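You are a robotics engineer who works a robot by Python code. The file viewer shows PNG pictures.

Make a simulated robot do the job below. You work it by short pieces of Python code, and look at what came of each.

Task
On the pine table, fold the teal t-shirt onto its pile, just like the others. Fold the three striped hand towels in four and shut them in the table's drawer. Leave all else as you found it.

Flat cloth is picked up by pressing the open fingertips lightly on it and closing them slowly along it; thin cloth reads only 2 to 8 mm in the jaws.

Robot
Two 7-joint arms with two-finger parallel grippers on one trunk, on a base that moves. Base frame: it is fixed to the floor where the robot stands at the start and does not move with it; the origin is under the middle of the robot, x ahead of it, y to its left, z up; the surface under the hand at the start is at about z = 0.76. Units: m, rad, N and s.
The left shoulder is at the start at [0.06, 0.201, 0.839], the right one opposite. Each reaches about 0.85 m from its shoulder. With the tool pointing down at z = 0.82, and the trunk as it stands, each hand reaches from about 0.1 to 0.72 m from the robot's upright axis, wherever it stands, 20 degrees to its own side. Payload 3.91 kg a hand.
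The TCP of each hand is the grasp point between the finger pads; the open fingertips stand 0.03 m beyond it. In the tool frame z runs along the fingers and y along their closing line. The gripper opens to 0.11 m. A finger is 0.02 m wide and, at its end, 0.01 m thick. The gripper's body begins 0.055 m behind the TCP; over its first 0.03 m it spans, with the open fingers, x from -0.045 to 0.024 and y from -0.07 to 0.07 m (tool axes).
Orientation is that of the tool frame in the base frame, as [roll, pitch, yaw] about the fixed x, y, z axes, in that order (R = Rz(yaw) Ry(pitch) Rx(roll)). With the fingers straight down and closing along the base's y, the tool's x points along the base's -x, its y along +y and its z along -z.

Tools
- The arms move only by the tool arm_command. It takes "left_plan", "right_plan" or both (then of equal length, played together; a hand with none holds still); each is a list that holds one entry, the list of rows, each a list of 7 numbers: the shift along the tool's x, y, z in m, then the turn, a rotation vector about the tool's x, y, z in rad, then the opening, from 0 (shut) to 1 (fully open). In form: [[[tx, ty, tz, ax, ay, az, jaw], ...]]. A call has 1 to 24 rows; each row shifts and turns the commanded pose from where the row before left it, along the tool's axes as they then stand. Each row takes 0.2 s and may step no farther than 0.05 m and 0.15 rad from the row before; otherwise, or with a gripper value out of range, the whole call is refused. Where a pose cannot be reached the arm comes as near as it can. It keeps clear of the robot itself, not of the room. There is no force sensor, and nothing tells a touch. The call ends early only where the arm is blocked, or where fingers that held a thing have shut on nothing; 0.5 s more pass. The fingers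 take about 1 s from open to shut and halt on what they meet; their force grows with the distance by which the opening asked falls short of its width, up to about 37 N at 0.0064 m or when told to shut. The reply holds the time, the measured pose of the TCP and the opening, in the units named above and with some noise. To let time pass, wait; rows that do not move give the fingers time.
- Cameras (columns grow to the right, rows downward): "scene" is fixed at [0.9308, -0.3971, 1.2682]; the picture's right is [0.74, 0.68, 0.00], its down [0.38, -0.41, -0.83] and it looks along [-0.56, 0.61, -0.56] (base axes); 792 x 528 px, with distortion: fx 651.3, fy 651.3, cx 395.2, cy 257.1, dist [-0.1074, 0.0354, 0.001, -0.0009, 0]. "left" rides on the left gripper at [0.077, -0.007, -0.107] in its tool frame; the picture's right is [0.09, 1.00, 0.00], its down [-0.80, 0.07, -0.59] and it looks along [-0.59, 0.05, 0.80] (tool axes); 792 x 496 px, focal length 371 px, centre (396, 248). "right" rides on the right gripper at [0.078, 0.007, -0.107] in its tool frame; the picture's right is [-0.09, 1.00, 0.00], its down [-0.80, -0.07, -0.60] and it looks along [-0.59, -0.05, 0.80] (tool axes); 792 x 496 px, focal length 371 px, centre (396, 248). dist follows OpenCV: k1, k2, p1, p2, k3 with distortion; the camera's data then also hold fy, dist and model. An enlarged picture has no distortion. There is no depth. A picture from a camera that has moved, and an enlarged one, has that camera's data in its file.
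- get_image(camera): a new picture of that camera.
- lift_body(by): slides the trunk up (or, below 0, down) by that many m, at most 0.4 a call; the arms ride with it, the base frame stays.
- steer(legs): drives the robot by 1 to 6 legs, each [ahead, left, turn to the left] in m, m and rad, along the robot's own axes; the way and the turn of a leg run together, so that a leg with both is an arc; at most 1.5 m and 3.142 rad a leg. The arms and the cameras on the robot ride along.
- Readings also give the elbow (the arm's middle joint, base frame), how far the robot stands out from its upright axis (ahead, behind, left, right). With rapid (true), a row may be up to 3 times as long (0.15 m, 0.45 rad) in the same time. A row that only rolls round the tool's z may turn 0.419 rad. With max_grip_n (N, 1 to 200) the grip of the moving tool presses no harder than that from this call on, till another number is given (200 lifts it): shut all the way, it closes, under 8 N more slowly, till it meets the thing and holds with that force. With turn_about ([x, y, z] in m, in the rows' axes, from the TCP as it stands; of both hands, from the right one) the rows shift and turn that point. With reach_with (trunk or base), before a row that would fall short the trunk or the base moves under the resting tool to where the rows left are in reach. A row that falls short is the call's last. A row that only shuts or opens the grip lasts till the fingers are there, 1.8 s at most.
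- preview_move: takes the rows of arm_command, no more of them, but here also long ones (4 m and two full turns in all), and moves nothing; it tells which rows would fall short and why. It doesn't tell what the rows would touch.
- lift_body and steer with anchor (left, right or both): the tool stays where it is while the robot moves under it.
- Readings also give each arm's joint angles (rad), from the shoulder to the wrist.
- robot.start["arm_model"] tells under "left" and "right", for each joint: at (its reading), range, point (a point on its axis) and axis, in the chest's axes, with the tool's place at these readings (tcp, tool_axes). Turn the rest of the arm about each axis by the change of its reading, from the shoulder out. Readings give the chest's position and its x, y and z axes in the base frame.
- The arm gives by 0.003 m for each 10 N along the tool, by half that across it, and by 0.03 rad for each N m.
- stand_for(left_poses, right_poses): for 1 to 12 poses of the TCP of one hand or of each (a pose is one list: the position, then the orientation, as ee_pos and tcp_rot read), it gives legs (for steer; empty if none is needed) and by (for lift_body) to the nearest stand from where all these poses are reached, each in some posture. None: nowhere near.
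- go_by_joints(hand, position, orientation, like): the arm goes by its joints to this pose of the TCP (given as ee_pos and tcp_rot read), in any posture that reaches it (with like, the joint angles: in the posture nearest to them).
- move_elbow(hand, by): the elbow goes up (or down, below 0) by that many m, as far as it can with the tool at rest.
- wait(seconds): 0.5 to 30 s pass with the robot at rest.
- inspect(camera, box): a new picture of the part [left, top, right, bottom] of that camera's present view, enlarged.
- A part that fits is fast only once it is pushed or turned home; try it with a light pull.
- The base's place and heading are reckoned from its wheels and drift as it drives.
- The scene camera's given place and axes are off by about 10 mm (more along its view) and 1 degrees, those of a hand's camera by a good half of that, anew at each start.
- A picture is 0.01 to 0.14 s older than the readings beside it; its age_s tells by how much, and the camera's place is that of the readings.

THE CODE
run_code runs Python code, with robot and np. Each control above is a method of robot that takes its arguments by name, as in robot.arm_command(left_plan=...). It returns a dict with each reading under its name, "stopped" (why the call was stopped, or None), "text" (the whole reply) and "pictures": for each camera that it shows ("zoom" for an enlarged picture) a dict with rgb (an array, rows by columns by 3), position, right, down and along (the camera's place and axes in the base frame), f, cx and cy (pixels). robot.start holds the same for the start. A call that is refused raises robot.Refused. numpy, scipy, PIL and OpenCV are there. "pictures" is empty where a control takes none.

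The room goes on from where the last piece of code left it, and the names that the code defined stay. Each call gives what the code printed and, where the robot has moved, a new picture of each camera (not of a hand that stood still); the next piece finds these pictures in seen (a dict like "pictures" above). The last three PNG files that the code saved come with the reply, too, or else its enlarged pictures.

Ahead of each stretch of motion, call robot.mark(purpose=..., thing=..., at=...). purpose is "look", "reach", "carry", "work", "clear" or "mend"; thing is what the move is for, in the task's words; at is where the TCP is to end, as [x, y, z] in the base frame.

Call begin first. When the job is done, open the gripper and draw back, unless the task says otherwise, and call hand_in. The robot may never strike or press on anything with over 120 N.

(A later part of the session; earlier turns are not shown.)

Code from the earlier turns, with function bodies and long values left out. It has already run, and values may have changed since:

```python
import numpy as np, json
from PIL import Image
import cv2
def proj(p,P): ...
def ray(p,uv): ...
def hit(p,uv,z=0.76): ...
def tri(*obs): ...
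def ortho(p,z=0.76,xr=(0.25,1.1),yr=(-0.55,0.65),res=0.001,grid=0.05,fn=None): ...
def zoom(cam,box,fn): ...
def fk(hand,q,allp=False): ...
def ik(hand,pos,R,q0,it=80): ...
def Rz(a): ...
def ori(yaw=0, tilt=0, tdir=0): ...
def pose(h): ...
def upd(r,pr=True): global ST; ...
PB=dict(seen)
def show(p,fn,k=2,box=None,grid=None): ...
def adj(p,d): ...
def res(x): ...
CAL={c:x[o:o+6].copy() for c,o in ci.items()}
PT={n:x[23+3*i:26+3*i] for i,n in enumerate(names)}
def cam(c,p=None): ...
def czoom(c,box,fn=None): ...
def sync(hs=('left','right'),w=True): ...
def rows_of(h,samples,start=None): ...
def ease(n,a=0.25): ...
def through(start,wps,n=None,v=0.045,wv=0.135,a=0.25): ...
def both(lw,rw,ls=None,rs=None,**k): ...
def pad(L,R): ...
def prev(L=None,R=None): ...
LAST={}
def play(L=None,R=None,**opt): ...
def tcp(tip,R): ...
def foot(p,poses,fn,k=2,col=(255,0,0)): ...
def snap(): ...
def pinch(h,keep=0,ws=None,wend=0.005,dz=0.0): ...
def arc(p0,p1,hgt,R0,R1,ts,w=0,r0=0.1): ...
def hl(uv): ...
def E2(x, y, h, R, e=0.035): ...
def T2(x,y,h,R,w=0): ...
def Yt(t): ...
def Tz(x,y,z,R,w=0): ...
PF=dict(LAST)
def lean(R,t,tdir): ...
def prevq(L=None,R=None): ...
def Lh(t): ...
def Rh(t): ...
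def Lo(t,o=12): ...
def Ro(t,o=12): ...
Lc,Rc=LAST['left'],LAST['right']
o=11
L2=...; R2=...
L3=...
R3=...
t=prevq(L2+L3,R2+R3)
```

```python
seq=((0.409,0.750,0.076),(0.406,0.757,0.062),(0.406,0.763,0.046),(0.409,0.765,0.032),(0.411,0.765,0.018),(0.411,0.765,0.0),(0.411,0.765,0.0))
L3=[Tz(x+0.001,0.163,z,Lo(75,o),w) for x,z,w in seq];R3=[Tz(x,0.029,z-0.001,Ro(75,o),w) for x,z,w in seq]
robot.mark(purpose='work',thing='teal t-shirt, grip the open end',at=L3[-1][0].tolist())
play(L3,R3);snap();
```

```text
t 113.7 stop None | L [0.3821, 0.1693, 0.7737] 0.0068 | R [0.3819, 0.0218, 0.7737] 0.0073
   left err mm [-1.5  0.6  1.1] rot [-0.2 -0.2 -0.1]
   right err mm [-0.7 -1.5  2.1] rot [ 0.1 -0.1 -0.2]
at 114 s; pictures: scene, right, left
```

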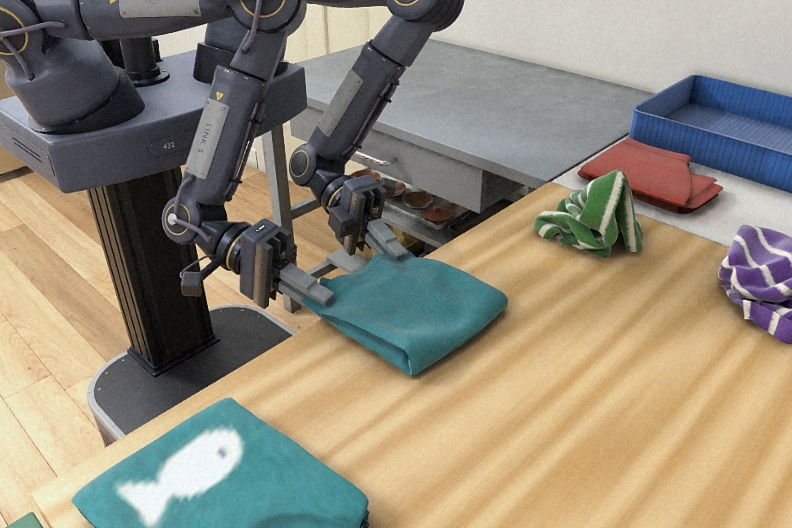

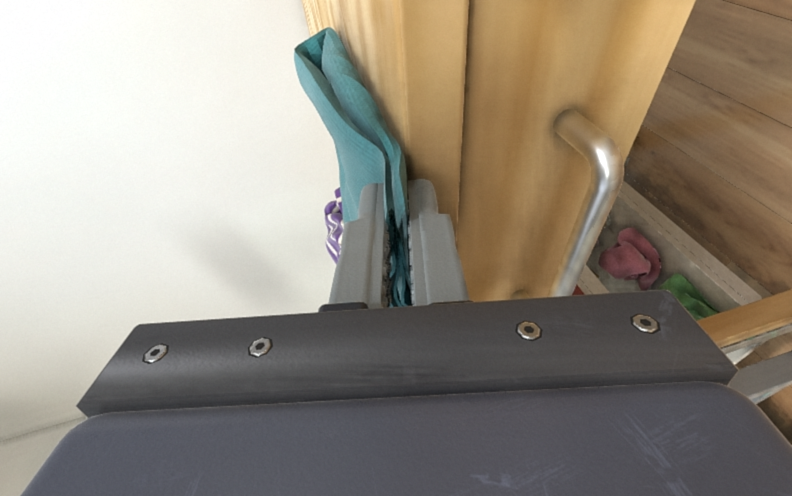

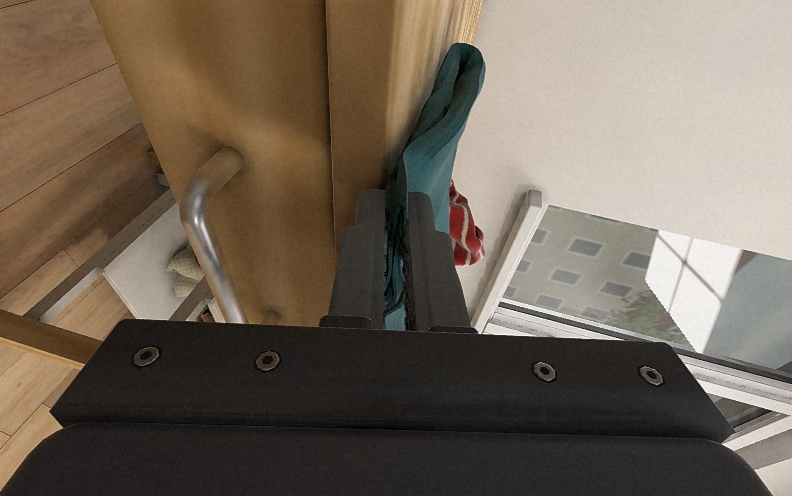

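```python
L,R=both([Tz(0.415,0.163,0.83,Lo(55,o)),Tz(0.41,0.163,0.93,Lo(25,o)),Tz(0.35,0.163,1.0,Lo(5,o)),Tz(0.235,0.163,1.02,Lo(0,o))],[Tz(0.414,0.029,0.829,Ro(55,o)),Tz(0.409,0.029,0.929,Ro(25,o)),Tz(0.349,0.029,0.999,Ro(5,o)),Tz(0.234,0.029,1.019,Ro(0,o))],v=0.035,wv=0.12)
t=prevq(L,R);print(len(L),t)
if t.startswith('every'):
    robot.mark(purpose='carry',thing='teal t-shirt, onto its pile',at=[0.68,-0.18,0.83])
    play(L,R);snap()
```

```text
16 every row is in reach
t 118.7 stop None | L [0.233, 0.1693, 1.0497] 0.0067 | R [0.2322, 0.0223, 1.0492] 0.0071
   left err mm [-2.   0.6  0.3] rot [-0.  -0.3  0.1]
   right err mm [-1.8 -1.   0.8] rot [-0.1 -0.3 -0.2]
at 120 s; pictures: scene, right, left
```

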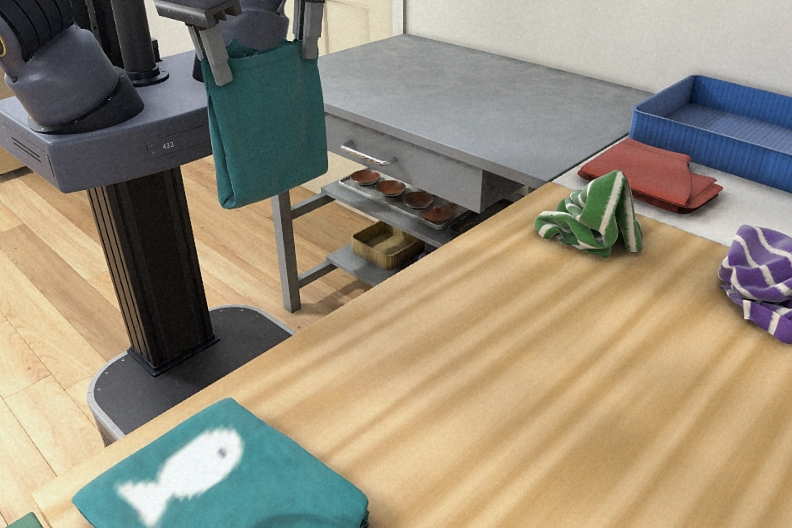

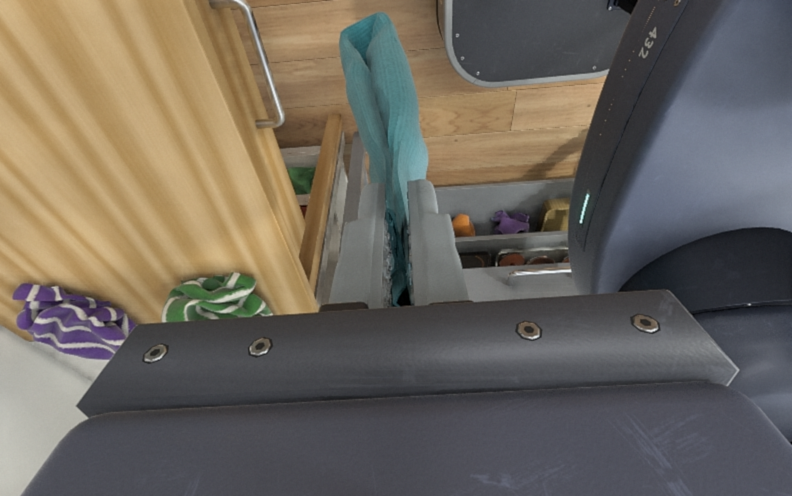

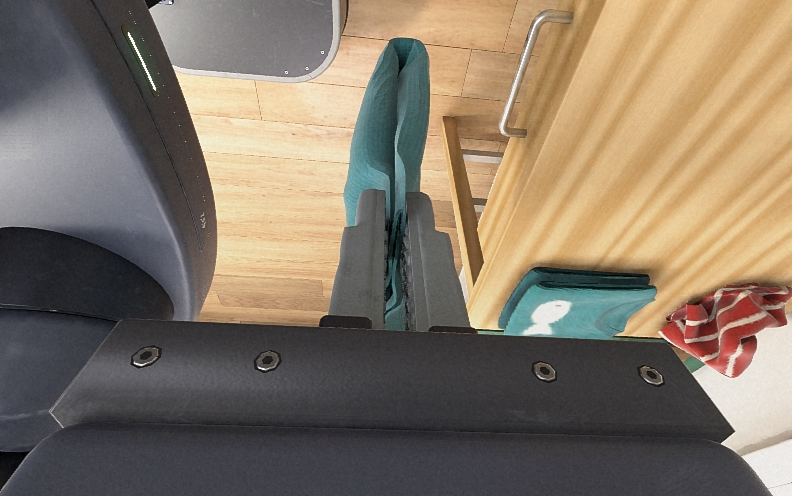

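```python
Lc,Rc=LAST['left'],LAST['right']
print('right leg foot',hit(Lc,(443,118),0),hit(Lc,(455,118),0),'grey leg',hit(Lc,(461,155),0))
print('left leg foot',hit(Rc,(341,115),0),hit(Rc,(329,115),0))
print('base front',hit(Lc,(339,25),0.24),hit(Lc,(349,5),0.15),hit(Lc,(349,5),0.08),hit(Rc,(438,15),0.15),hit(Rc,(446,40),0.24))
print('bottom L',tri((Lc,(405,39)),(LAST['scene'],(326,172))),'bottom R',tri((Rc,(365,18)),(LAST['scene'],(226,208))))
czoom('left',[420,90,520,300],'a.png');
```

```text
right leg foot [ 0.4313 -0.3183  0.    ] [ 0.4704 -0.3149  0.    ] grey leg [ 0.5199 -0.4508  0.    ]
left leg foot [0.4453 0.4992 0.    ] [0.4841 0.4955 0.    ]
base front [ 0.1262 -0.0034  0.24  ] [0.1402 0.0127 0.15  ] [ 0.1342 -0.0052  0.08  ] [0.1418 0.2007 0.15  ] [0.1321 0.2264 0.24  ]
bottom L (array([0.2428, 0.1756, 0.8425]), [0.0049, 0.0049]) bottom R (array([0.2509, 0.0011, 0.8549]), [0.0018, 0.0018])
at 120 s; pictures: a.png
```

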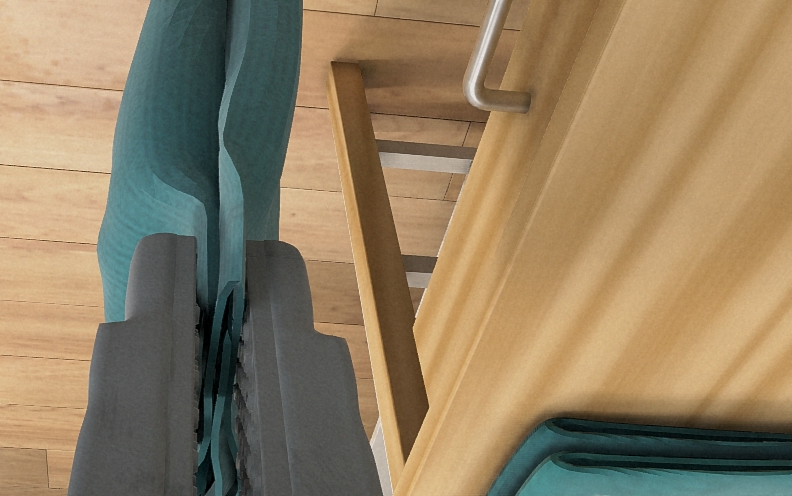

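```python
r=upd(robot.steer(legs=[[0.25,-0.337,0]]));print(r['robot x, y, heading'],r['left_tcp_rot']);sync(w=False);snap()
Lc,Rc=LAST['left'],LAST['right']
k2=dict(z=0.789,xr=(0.42,0.78),yr=(-0.40,-0.10),res=0.0006,grid=0.02)
Image.fromarray(np.hstack([ortho(LAST[c],**k2) for c in('left','scene','right')])).save('a.png')
```

```text
t 122.7 stop None | L [0.4805, -0.1637, 1.0494] 0.0067 | R [0.4802, -0.3103, 1.0494] 0.0071
[0.1421, -0.2306, -0.001] [3.136, 0.192, 1.573]
at 123 s; pictures: scene, right, left, a.png
```

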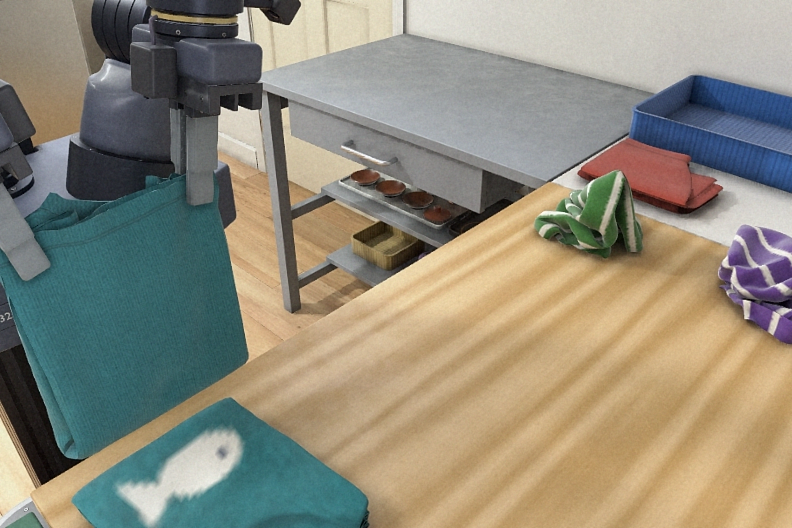

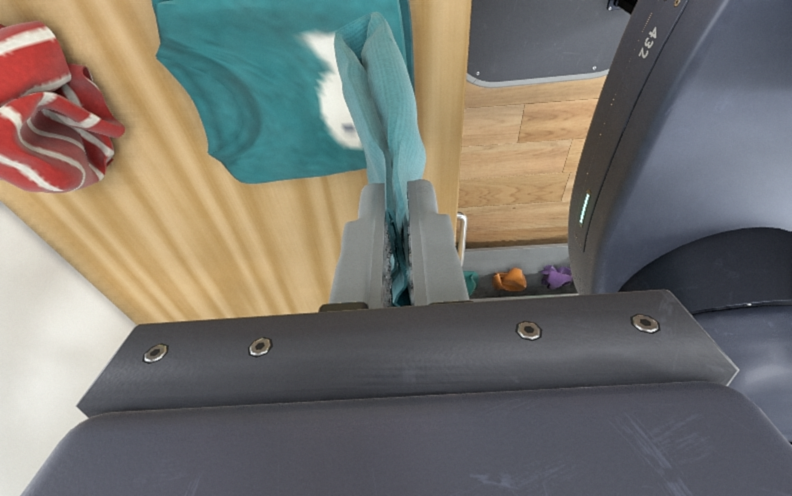

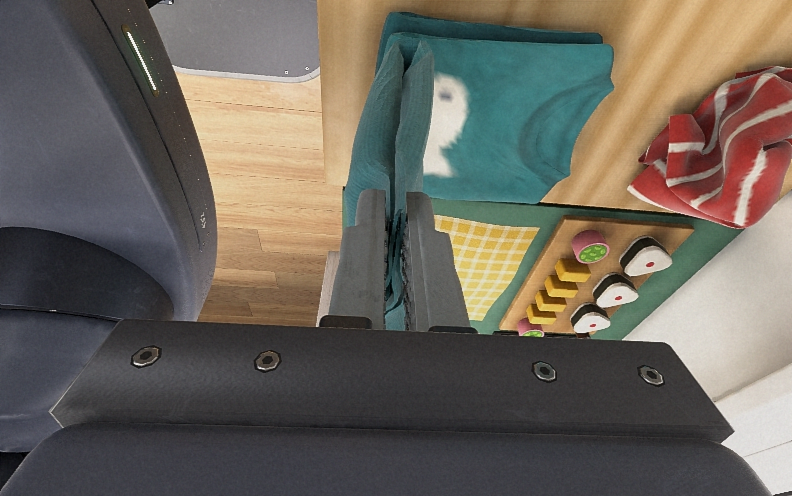

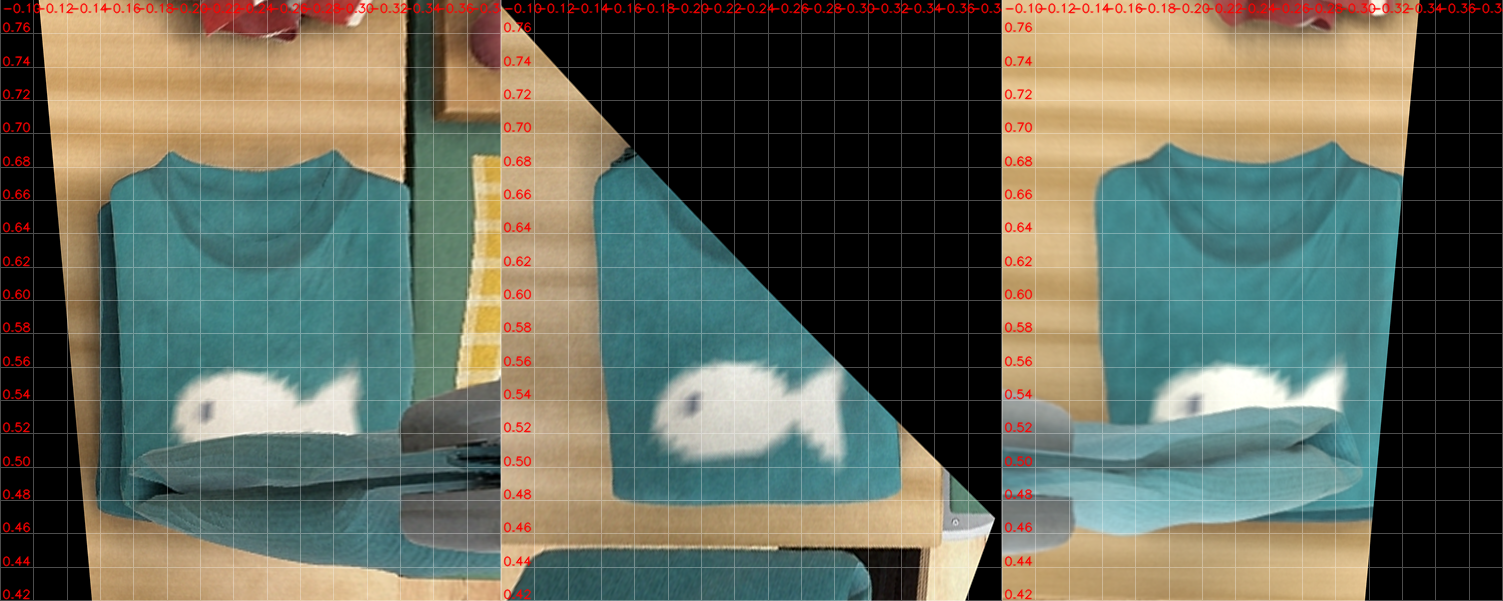

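```python
yl,yr=-0.1755,-0.3105
W=[(0.452,0.975,0),(0.505,0.943,-12),(0.57,0.895,-26),(0.618,0.848,-37),(0.640,0.819,-43)]
L,R=both([Tz(x,yl,z,Lo(t,o)) for x,z,t in W],[Tz(x,yr,z,Ro(t,o)) for x,z,t in W],v=0.028)
t=prevq(L,R);print(len(L),t)
if t.startswith('every'):
    play(L,R);snap()
    k2=dict(z=0.805,xr=(0.42,0.78),yr=(-0.40,-0.10),res=0.0006,grid=0.02)
    Image.fromarray(np.hstack([ortho(LAST[c],**k2) for c in('left','scene','right')])).save('a.png')
```

```text
14 every row is in reach
t 126.6 stop None | L [0.6599, -0.1696, 0.8412] 0.0067 | R [0.6604, -0.3159, 0.8406] 0.0071
   left err mm [-0.2  0.2  0.7] rot [-0.3 -0.  -0.1]
   right err mm [0.3 0.3 0.1] rot [0.  0.2 0.1]
at 127 s; pictures: scene, right, left, a.png
```

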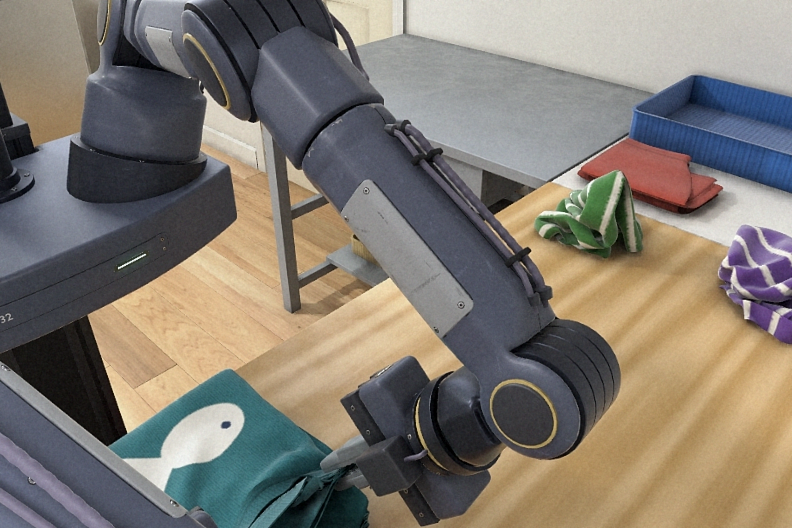

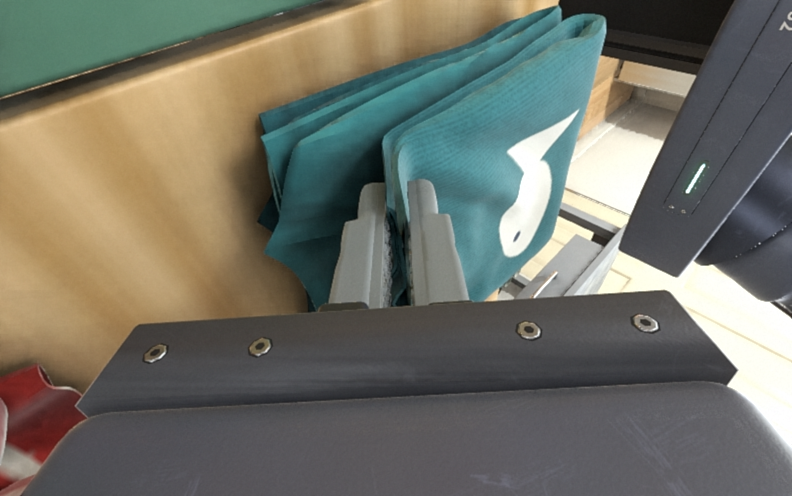

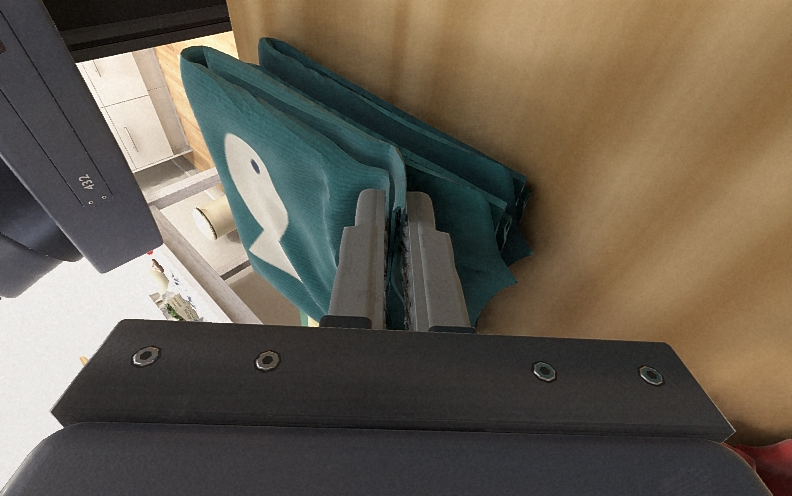

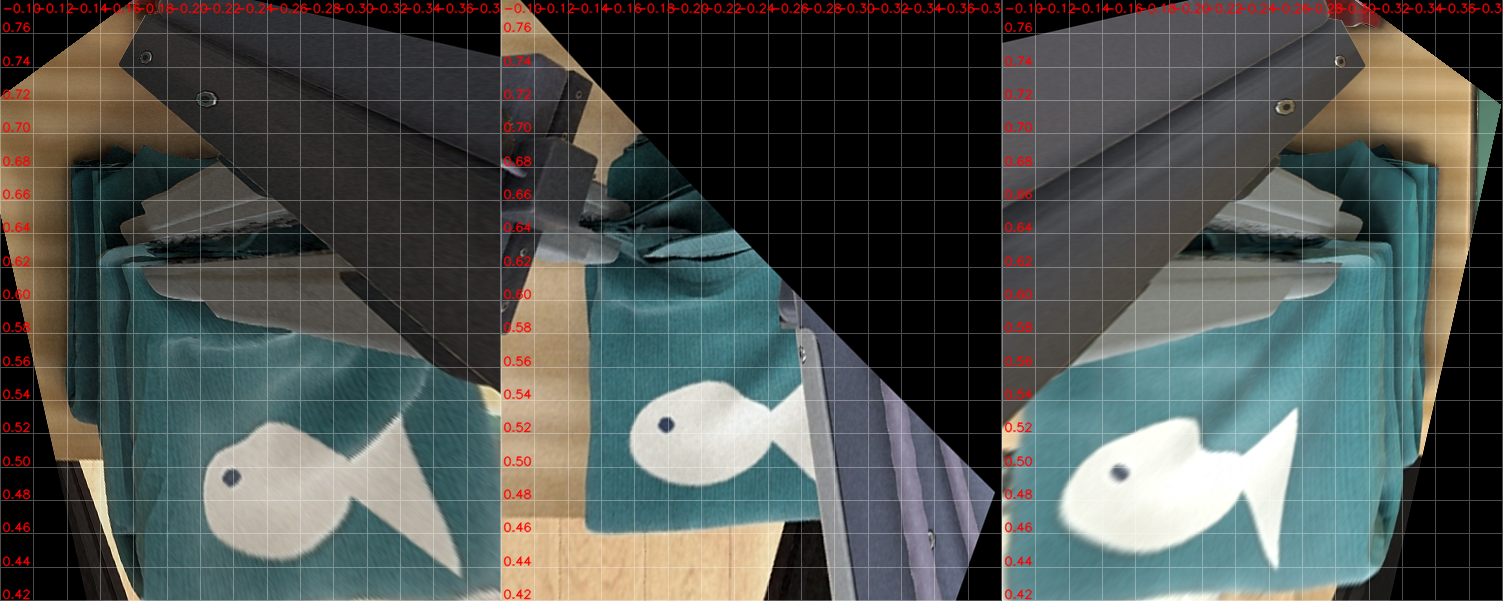

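```python
Lc,Rc,S=LAST['left'],LAST['right'],LAST['scene']
print('eye',tri((Lc,(255,167)),(Rc,(516,237))),tri((Lc,(255,167)),(Rc,(516,237)),(S,(226,424))),'pile eye',PT['eye'])
print('fold L',tri((Lc,(182,56)),(S,(231,369))))
print('fold R',tri((Rc,(603,20)),(Lc,(262,272))))
print('pile tips',tri((Rc,(266,254)),(Lc,(478,325))),)
czoom('left',[160,20,400,200],'a.png');czoom('right',[400,0,640,200],'b.png');
```

```text
eye (array([ 0.5334, -0.2096,  0.8231]), [0.0007, 0.0007]) (array([ 0.5363, -0.2076,  0.8229]), [0.0022, 0.0033, 0.0044]) pile eye [ 0.5409 -0.2151  0.793 ]
fold L (array([ 0.4866, -0.1613,  0.827 ]), [0.0011, 0.0011])
fold R (array([ 0.4961, -0.3426,  0.8241]), [0.0016, 0.0016])
pile tips (array([ 0.6826, -0.2782,  0.7683]), [0.0051, 0.0051])
at 131 s; pictures: a.png, b.png
```

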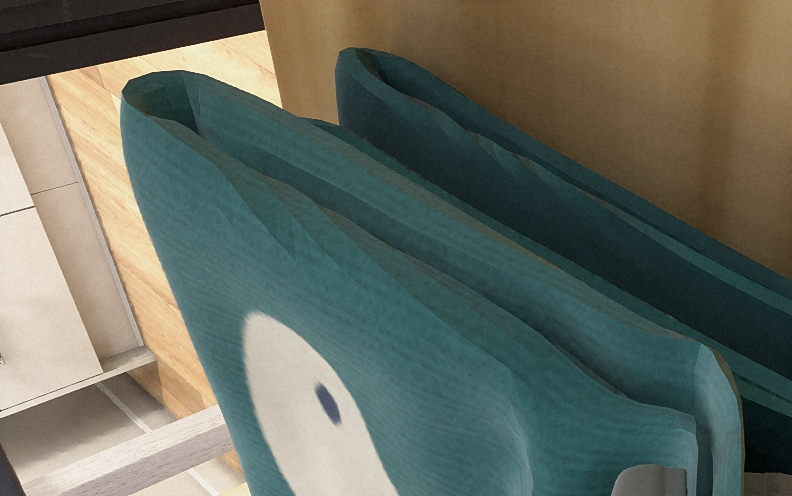

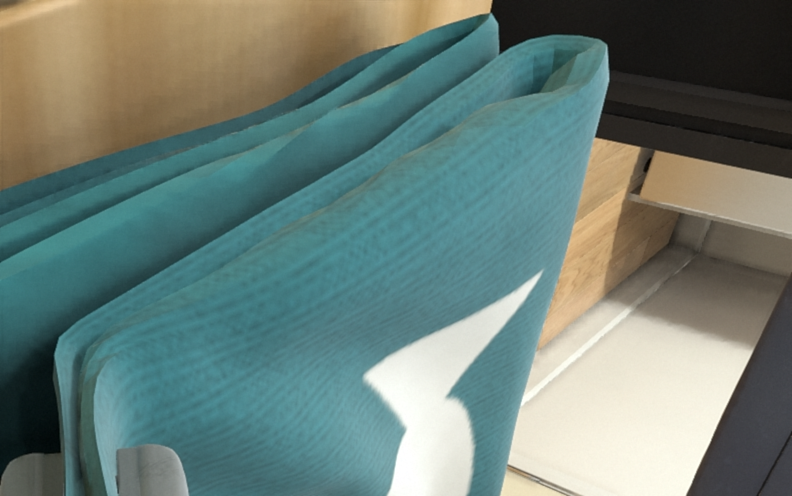

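```python
robot.mark(purpose='clear',thing='teal t-shirt, on its pile',at=[0.70,-0.15,0.95])
L=[Tz(0.636,yl,0.822,Lo(-43,o),0.026)]*2;R=[Tz(0.636,yr,0.822,Ro(-43,o),0.026)]*2
W=[(0.665,0.826,-37,0),(0.70,0.826,-26,0),(0.725,0.85,-14,0.005),(0.70,0.93,-3,0.03)]
L2,R2=both([Tz(x,yl+d,z,Lo(t,o),0.028) for x,z,t,d in W],[Tz(x,yr-d,z,Ro(t,o),0.028) for x,z,t,d in W],L[-1],R[-1],v=0.028)
t=prevq(L+L2,R+R2);print(t)
if t.startswith('every'):
    play(L+L2,R+R2);snap()
    k2=dict(z=0.812,xr=(0.42,0.78),yr=(-0.40,-0.10),res=0.0006,grid=0.02)
    Image.fromarray(np.hstack([ortho(LAST[c],**k2) for c in('left','scene','right')])).save('a.png')
```

```text
every row is in reach
t 133.9 stop None | L [0.7014, -0.1398, 0.9598] 0.0265 | R [0.7018, -0.3459, 0.9589] 0.0284
   left err mm [-0.1 -0.   0.4] rot [-0.2 -0.  -0.2]
   right err mm [ 0.3  0.3 -0.5] rot [ 0.  -0.2  0.3]
at 134 s; pictures: scene, right, left, a.png
```

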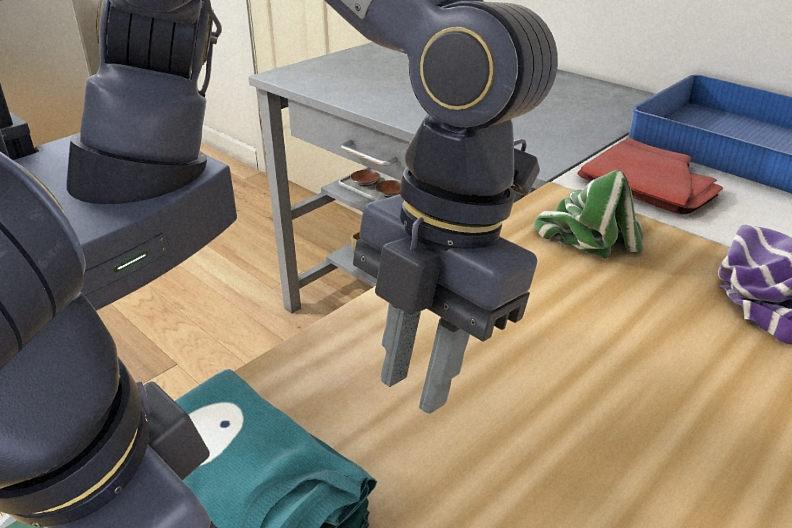

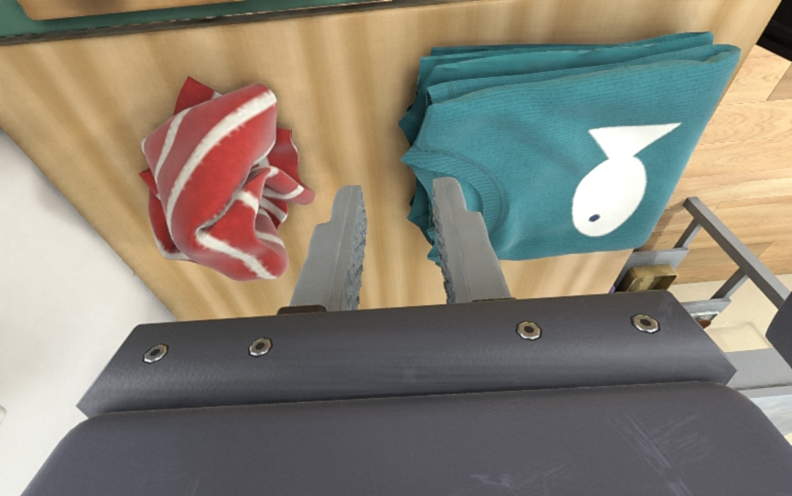

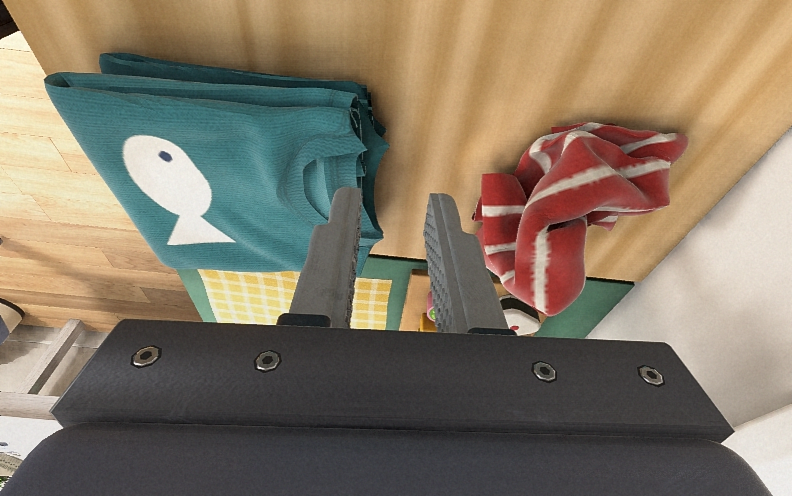

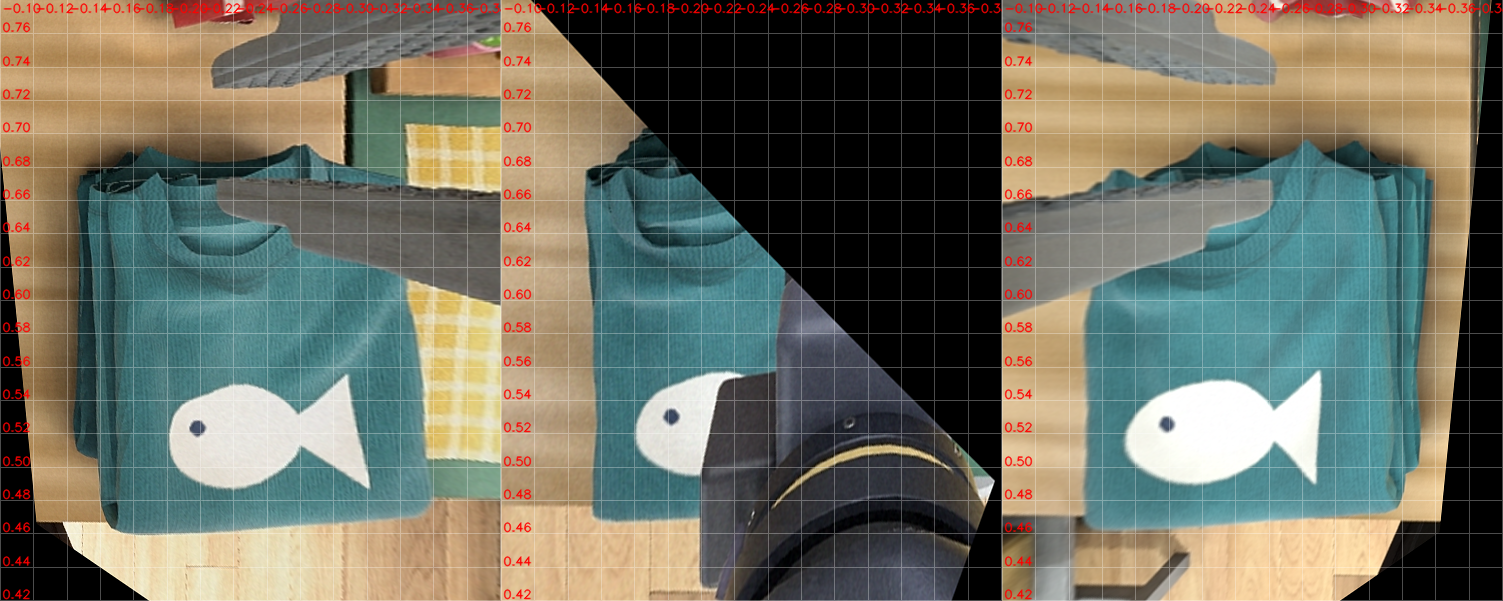

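```python
PH=dict(LAST)
za=czoom('left',[220,50,420,280],'a.png');zb=czoom('scene',[230,430,390,528],'b.png');zc=czoom('right',[370,30,570,280],'c.png')
```

```text
at 134 s; pictures: a.png, b.png, c.png
```

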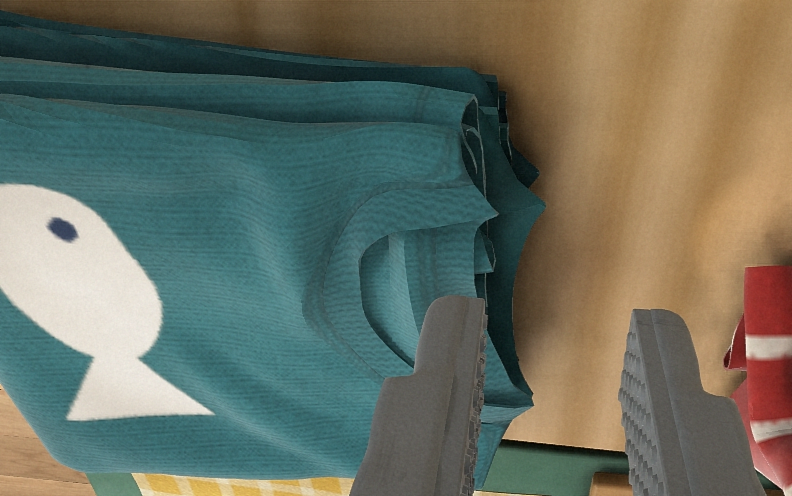

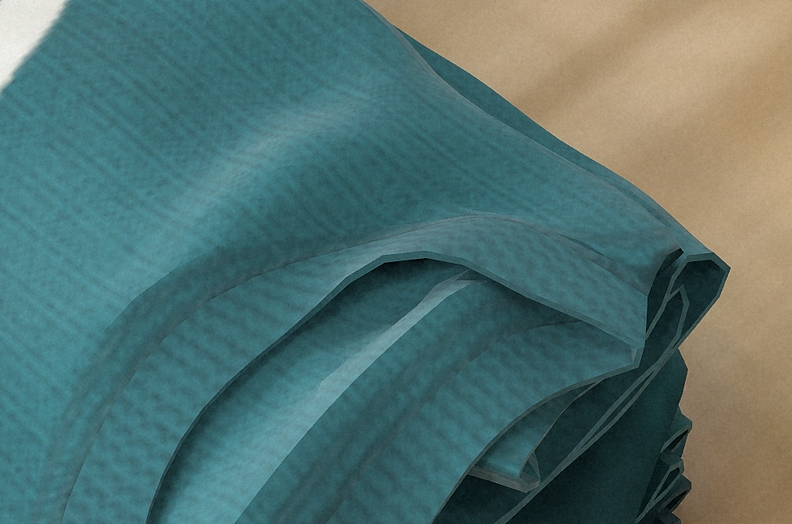

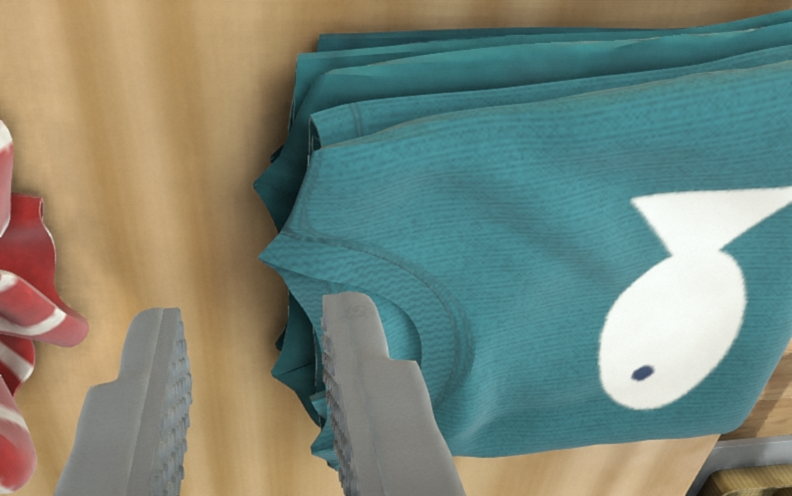

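```python
ra=czoom('left',[450,105,710,330],'a.png');rb=czoom('right',[120,65,330,295],'b.png')
```

```text
at 134 s; pictures: a.png, b.png
```

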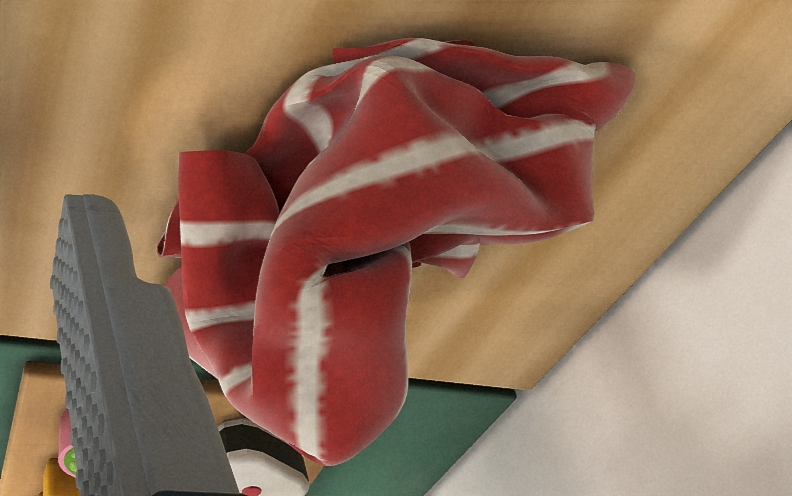

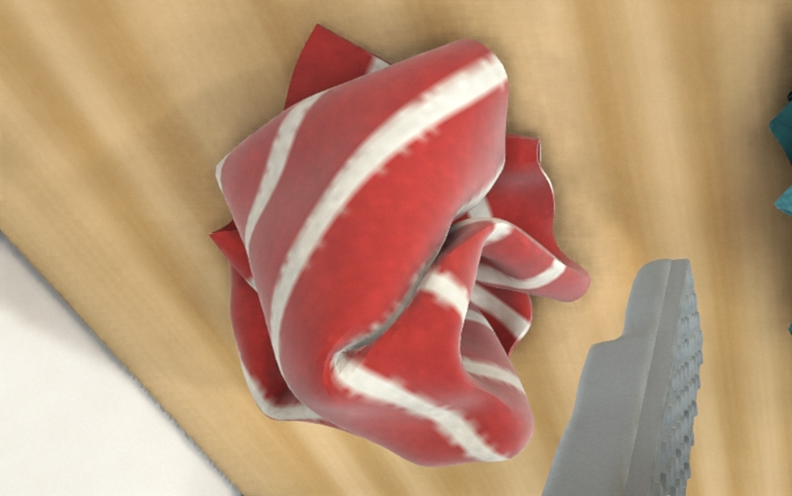

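```python
print('collar L',tri((za,(498,214)),(zc,(312,452))),tri((za,(498,214)),(zb,(640,347))))
print('collar R',tri((za,(533,405)),(zc,(259,259))))
print('pile collar L',tri((za,(546,205)),(zc,(272,375))))
print('eye',tri((za,(62,229)),(zc,(643,373))))
print('tail',tri((za,(214,414)),(zc,(632,198))))
print('towel A',tri((ra,(179,152)),(rb,(590,285))),tri((ra,(179,152)),(rb,(575,300))))
print('towel B',tri((ra,(466,277)),(rb,(319,24))))
print('towel top',tri((ra,(318,462)),(rb,(500,60))),tri((ra,(595,222)),(rb,(218,175))),tri((ra,(385,62)),(rb,(505,458))))
for z in (0.758,0.77):print(hit(rb,(319,24),z),hit(rb,(210,235),z),hit(rb,(540,139),z),hit(ra,(334,48),z),hit(ra,(158,252),z),hit(ra,(634,72),z))
```

```text
collar L (array([ 0.6789, -0.1844,  0.827 ]), [0.0005, 0.0005]) (array([ 0.6827, -0.1812,  0.8279]), [0.0047, 0.0047])
collar R (array([ 0.695 , -0.2823,  0.8133]), [0.0009, 0.0009])
pile collar L (array([ 0.6931, -0.2017,  0.791 ]), [0.0008, 0.0008])
eye (array([ 0.5327, -0.2095,  0.8234]), [0.0006, 0.0006])
tail (array([ 0.5629, -0.2966,  0.8223]), [0.0007, 0.0007])
towel A (array([ 0.7749, -0.2292,  0.7776]), [0.0019, 0.0019]) (array([ 0.7776, -0.2267,  0.7825]), [0.0059, 0.0059])
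towel B (array([ 0.9037, -0.3127,  0.7283]), [0.0393, 0.0393])
towel top (array([ 0.81  , -0.3348,  0.8342]), [0.043, 0.043]) (array([ 0.9555, -0.265 ,  0.7361]), [0.0226, 0.0226]) (array([ 0.8228, -0.1659,  0.8132]), [0.0058, 0.0058])
[ 0.8463 -0.3384  0.758 ] [ 0.9311 -0.2607  0.758 ] [ 0.784  -0.2872  0.758 ] [ 0.8234 -0.1895  0.758 ] [ 0.7828 -0.2989  0.758 ] [ 0.936  -0.1865  0.758 ]
[ 0.8404 -0.3426  0.77  ] [ 0.9217 -0.2681  0.77  ] [ 0.7806 -0.2936  0.77  ] [ 0.8182 -0.1835  0.77  ] [ 0.7793 -0.2883  0.77  ] [ 0.9261 -0.1805  0.77  ]
at 134 s; pictures: none, as the robot has not moved
```

```python
print('peak',tri((ra,(316,460)),(rb,(505,458))))
print('crease',tri((ra,(322,272)),(rb,(335,365))))
print('far',tri((ra,(595,222)),(rb,(275,340))),tri((ra,(595,127)),(rb,(262,410))))
print('edge stripes',tri((ra,(181,233)),(rb,(560,272))),tri((ra,(186,320)),(rb,(505,228))),tri((ra,(222,385)),(rb,(467,308))))
RB_=adj(PB['right'],CAL['right'])
show(PB['right'],'a.png',5,(230,215,360,325),10)
show(PF['left'],'c.png',1)
kk=dict(z=0.758,xr=(0.72,1.0),yr=(-0.40,-0.12),res=0.0005,grid=0.02)
Image.fromarray(np.hstack([ortho(p,**kk) for p in(PH['left'],PH['right'],RB_)])).save('b.png')
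```

```text
peak (array([ 0.7985, -0.2511,  0.8951]), [0.0116, 0.0116])
crease (array([ 0.8435, -0.25  ,  0.8268]), [0.0181, 0.0181])
far (array([ 0.9186, -0.2253,  0.7946]), [0.0096, 0.0096]) (array([ 0.9219, -0.1953,  0.7921]), [0.0104, 0.0104])
edge stripes (array([ 0.7794, -0.2529,  0.7979]), [0.0017, 0.0017]) (array([ 0.7881, -0.2857,  0.8136]), [0.0015, 0.0015]) (array([ 0.7964, -0.2816,  0.8497]), [0.0011, 0.0011])
at 134 s; pictures: a.png, c.png, b.png
```

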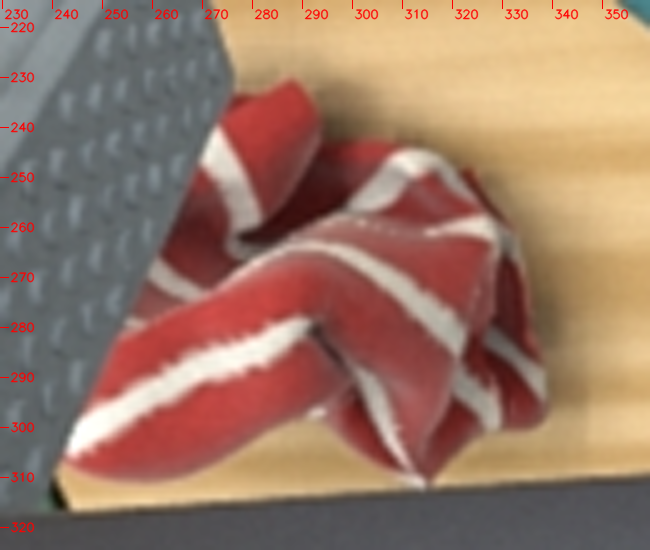

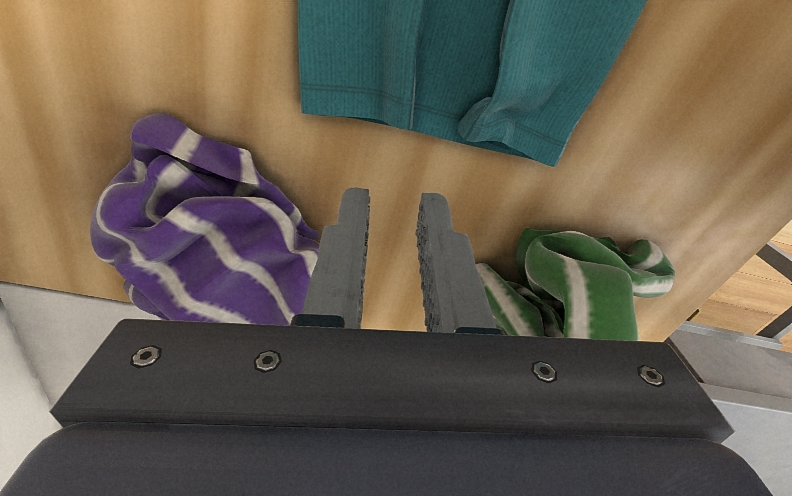

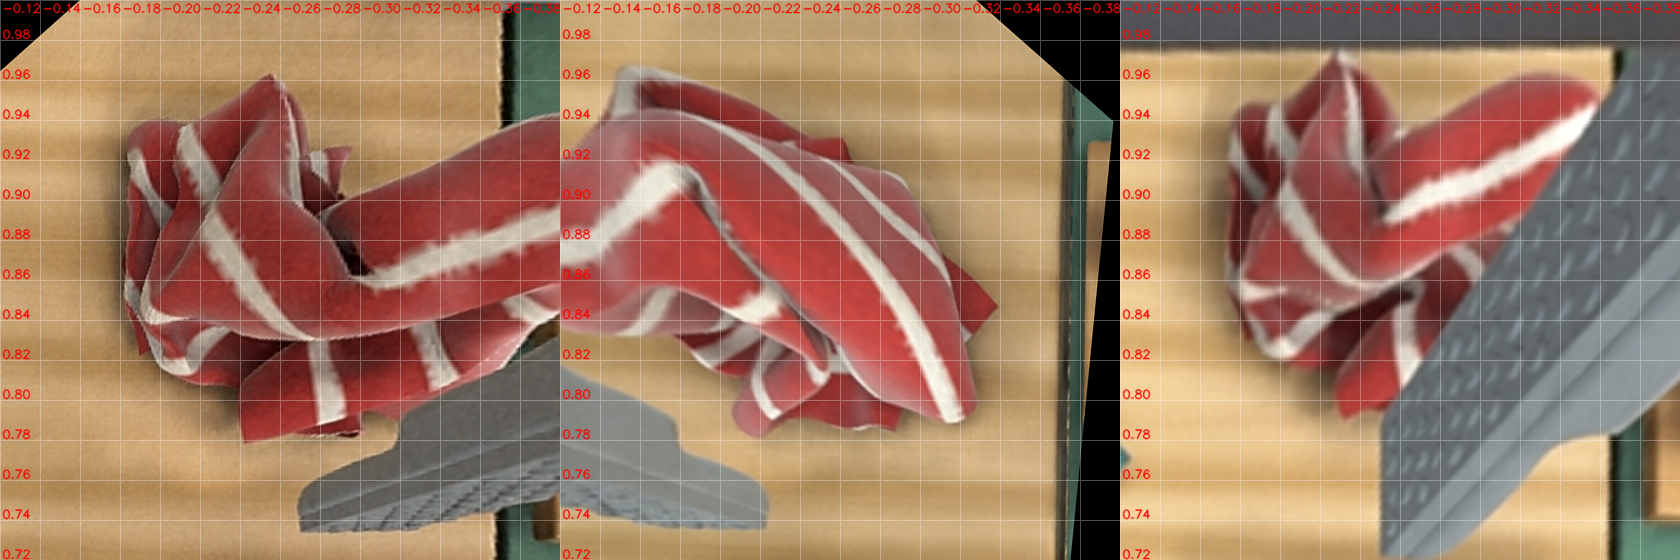

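```python
print('crease',tri((ra,(322,272)),(RB_,(291,280))))
print('peak',tri((ra,(316,460)),(RB_,(243,304))),tri((rb,(505,458)),(RB_,(243,304))),tri((rb,(430,463)),(RB_,(255,309))))
print(tri((ra,(316,460)),(rb,(470,440))),tri((ra,(316,460)),(rb,(440,420))))
def hull(views,masks,xr,yr,zr,res=0.004):
    g=np.stack(np.meshgrid(*[np.arange(a,b,res) for a,b in(xr,yr,zr)],indexing='ij'),-1).reshape(-1,3);ok=np.ones(len(g),bool)
    for p,m in zip(views,masks):
        uv=np.round(np.nan_to_num(proj(p,g),nan=-1)).astype(int);ins=(uv[:,0]>=0)&(uv[:,1]>=0)&(uv[:,0]<m.shape[1])&(uv[:,1]<m.shape[0])
        v=np.ones(len(g),bool);v[ins]=m[uv[ins,1],uv[ins,0]];ok&=v
    return g[ok]
def cmask(p,col):
    h=cv2.cvtColor(p['rgb'],cv2.COLOR_RGB2HSV).astype(int);H,S_,V_=h[...,0],h[...,1],h[...,2]
    m={'red':((H<8)|(H>168))&(S_>70),'green':(H>38)&(H<78)&(S_>50),'purple':(H>120)&(H<150)&(S_>50)}[col]
    return m
def fillm(m,k=15):
    return cv2.morphologyEx(m.astype(np.uint8),cv2.MORPH_CLOSE,cv2.getStructuringElement(cv2.MORPH_ELLIPSE,(k,k)))>0
mB=fillm(cmask(RB_,'red'));cv2.fillPoly(mB.view(np.uint8),[np.array([(200,330),(240,310),(276,232),(260,190),(150,300)])],1)
G=hull([PH['left'],PH['right'],RB_],[fillm(cmask(PH['left'],'red'),21),fillm(cmask(PH['right'],'red'),21),mB],(0.74,0.98),(-0.37,-0.14),(0.76,0.95))
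for z in np.arange(0.82,0.92,0.012):
    g=G[abs(G[:,2]-z)<0.002]
    if len(g):print(round(z,3),len(g),g.min(0)[:2],g.max(0)[:2],g.mean(0)[:2])
```

```text
crease (array([ 0.7999, -0.2031,  0.8689]), [0.0011, 0.0011])
peak (array([ 0.8197, -0.2701,  0.8886]), [0.0014, 0.0014]) (array([ 0.7933, -0.2589,  0.9031]), [0.0111, 0.0111]) (array([ 0.8174, -0.2524,  0.8936]), [0.0074, 0.0074])
(array([ 0.805 , -0.2585,  0.891 ]), [0.0088, 0.0088]) (array([ 0.8107, -0.2657,  0.8869]), [0.0068, 0.0068])
0.82 749 [ 0.772 -0.338] [ 0.896 -0.174] [ 0.8356 -0.2538]
0.832 570 [ 0.78  -0.334] [ 0.872 -0.186] [ 0.8309 -0.2597]
0.844 433 [ 0.784 -0.33 ] [ 0.868 -0.202] [ 0.8278 -0.2631]
0.856 316 [ 0.788 -0.346] [ 0.856 -0.214] [ 0.8243 -0.2636]
0.868 201 [ 0.788 -0.326] [ 0.848 -0.23 ] [ 0.8197 -0.2612]
0.88 79 [ 0.784 -0.306] [ 0.836 -0.242] [ 0.8126 -0.261 ]
0.892 4 [ 0.8   -0.286] [ 0.812 -0.258] [ 0.806 -0.272]
at 134 s; pictures: none, as the robot has not moved
```

```python
Rg=ori(90,16,0)
L,R=both([([0.60,0.03,1.0],ori(-90,25,-90),0.06)],[Tz(0.775,-0.29,0.955,ori(90,12,10),0.09),Tz(0.808,-0.268,0.90,Rg,0.10),Tz(0.820,-0.266,0.848,Rg,0.10)],v=0.035)
R2=[(R[-1][0],Rg,w) for w in(0.075,0.05,0.025,0,0)]
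t=prevq(L,R+R2);print(t)
if t.startswith('every'):
    robot.mark(purpose='reach',thing='red striped hand towel',at=R[-1][0].tolist())
    play(L,R+R2);snap()
```

```text
every row is in reach
t 144.4 stop None | L [0.5999, 0.0306, 1.0003] 0.06 | R [0.8112, -0.2654, 0.8767] 0.0031
   left err mm [-0.1  0.6  0.3] rot [ 0.   0.2 -0.1]
   right err mm [-0.5  0.6 -0.1] rot [-0.   0.1  0.2]
at 144 s; pictures: scene, right, left
```

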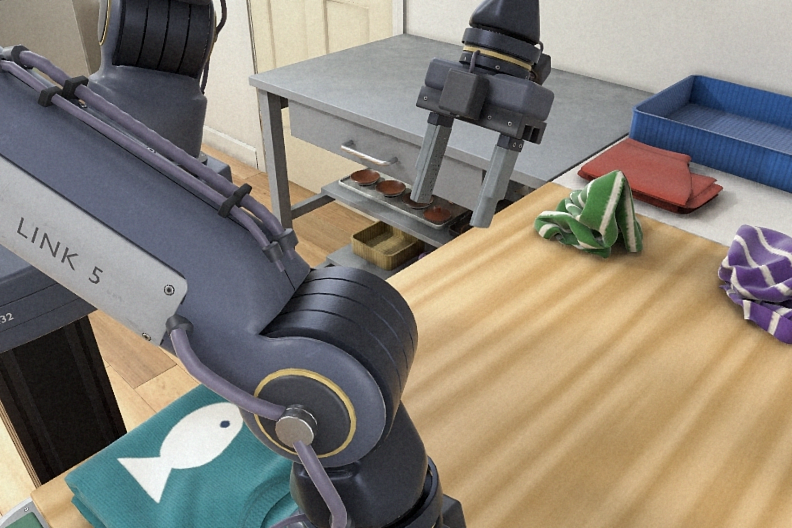

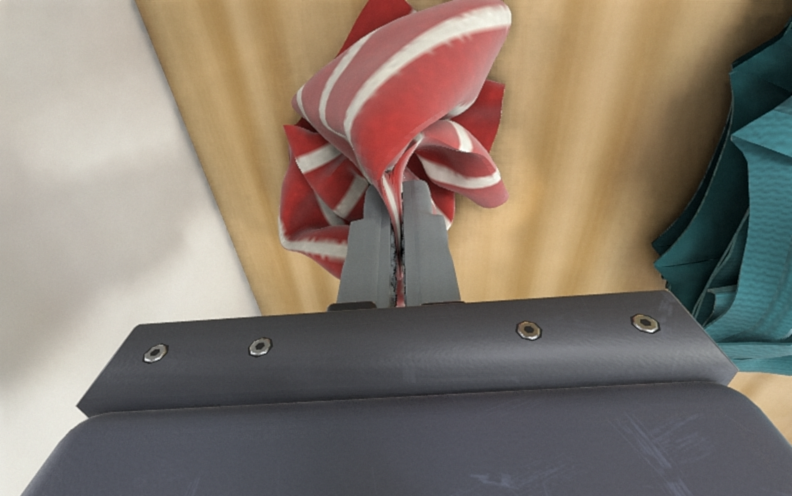

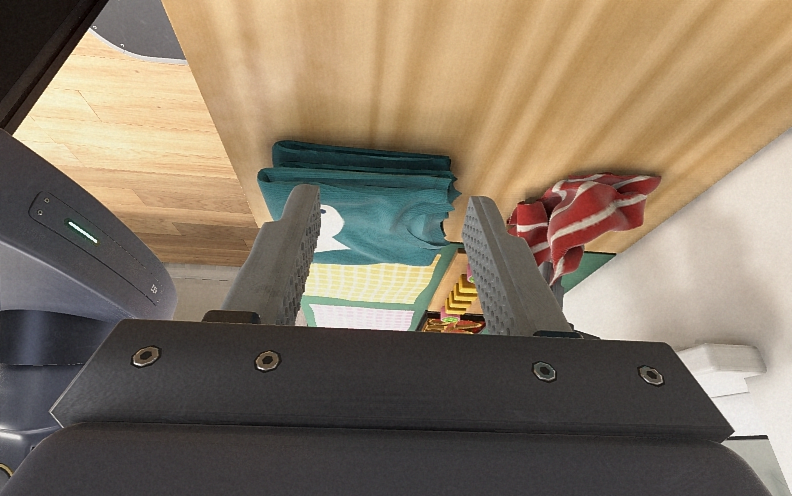

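```python
L,R=both([([0.50,0.10,1.03],ori(-90,35,-75),0.06)],[Tz(0.815,-0.25,1.0,ori(90,20,5)),Tz(0.79,-0.22,1.14,ori(90,28,10)),Tz(0.735,-0.21,1.23,ori(90,30,10))],v=0.04)
t=prevq(L,R);print(t)
if t.startswith('every'):
    robot.mark(purpose='carry',thing='red striped hand towel, to the free middle of the table',at=[0.55,0.08,1.26])
    play(L,R);snap()
```

```text
every row is in reach
t 147.3 stop None | L [0.5006, 0.1016, 1.0297] 0.06 | R [0.72, -0.2113, 1.2558] 0.003
   left err mm [ 0.6  1.6 -0.3] rot [-0.   0.2 -0.2]
   right err mm [-0.2  1.3 -0.2] rot [-0.2  0.2 -0.1]
at 148 s; pictures: scene, right, left
```

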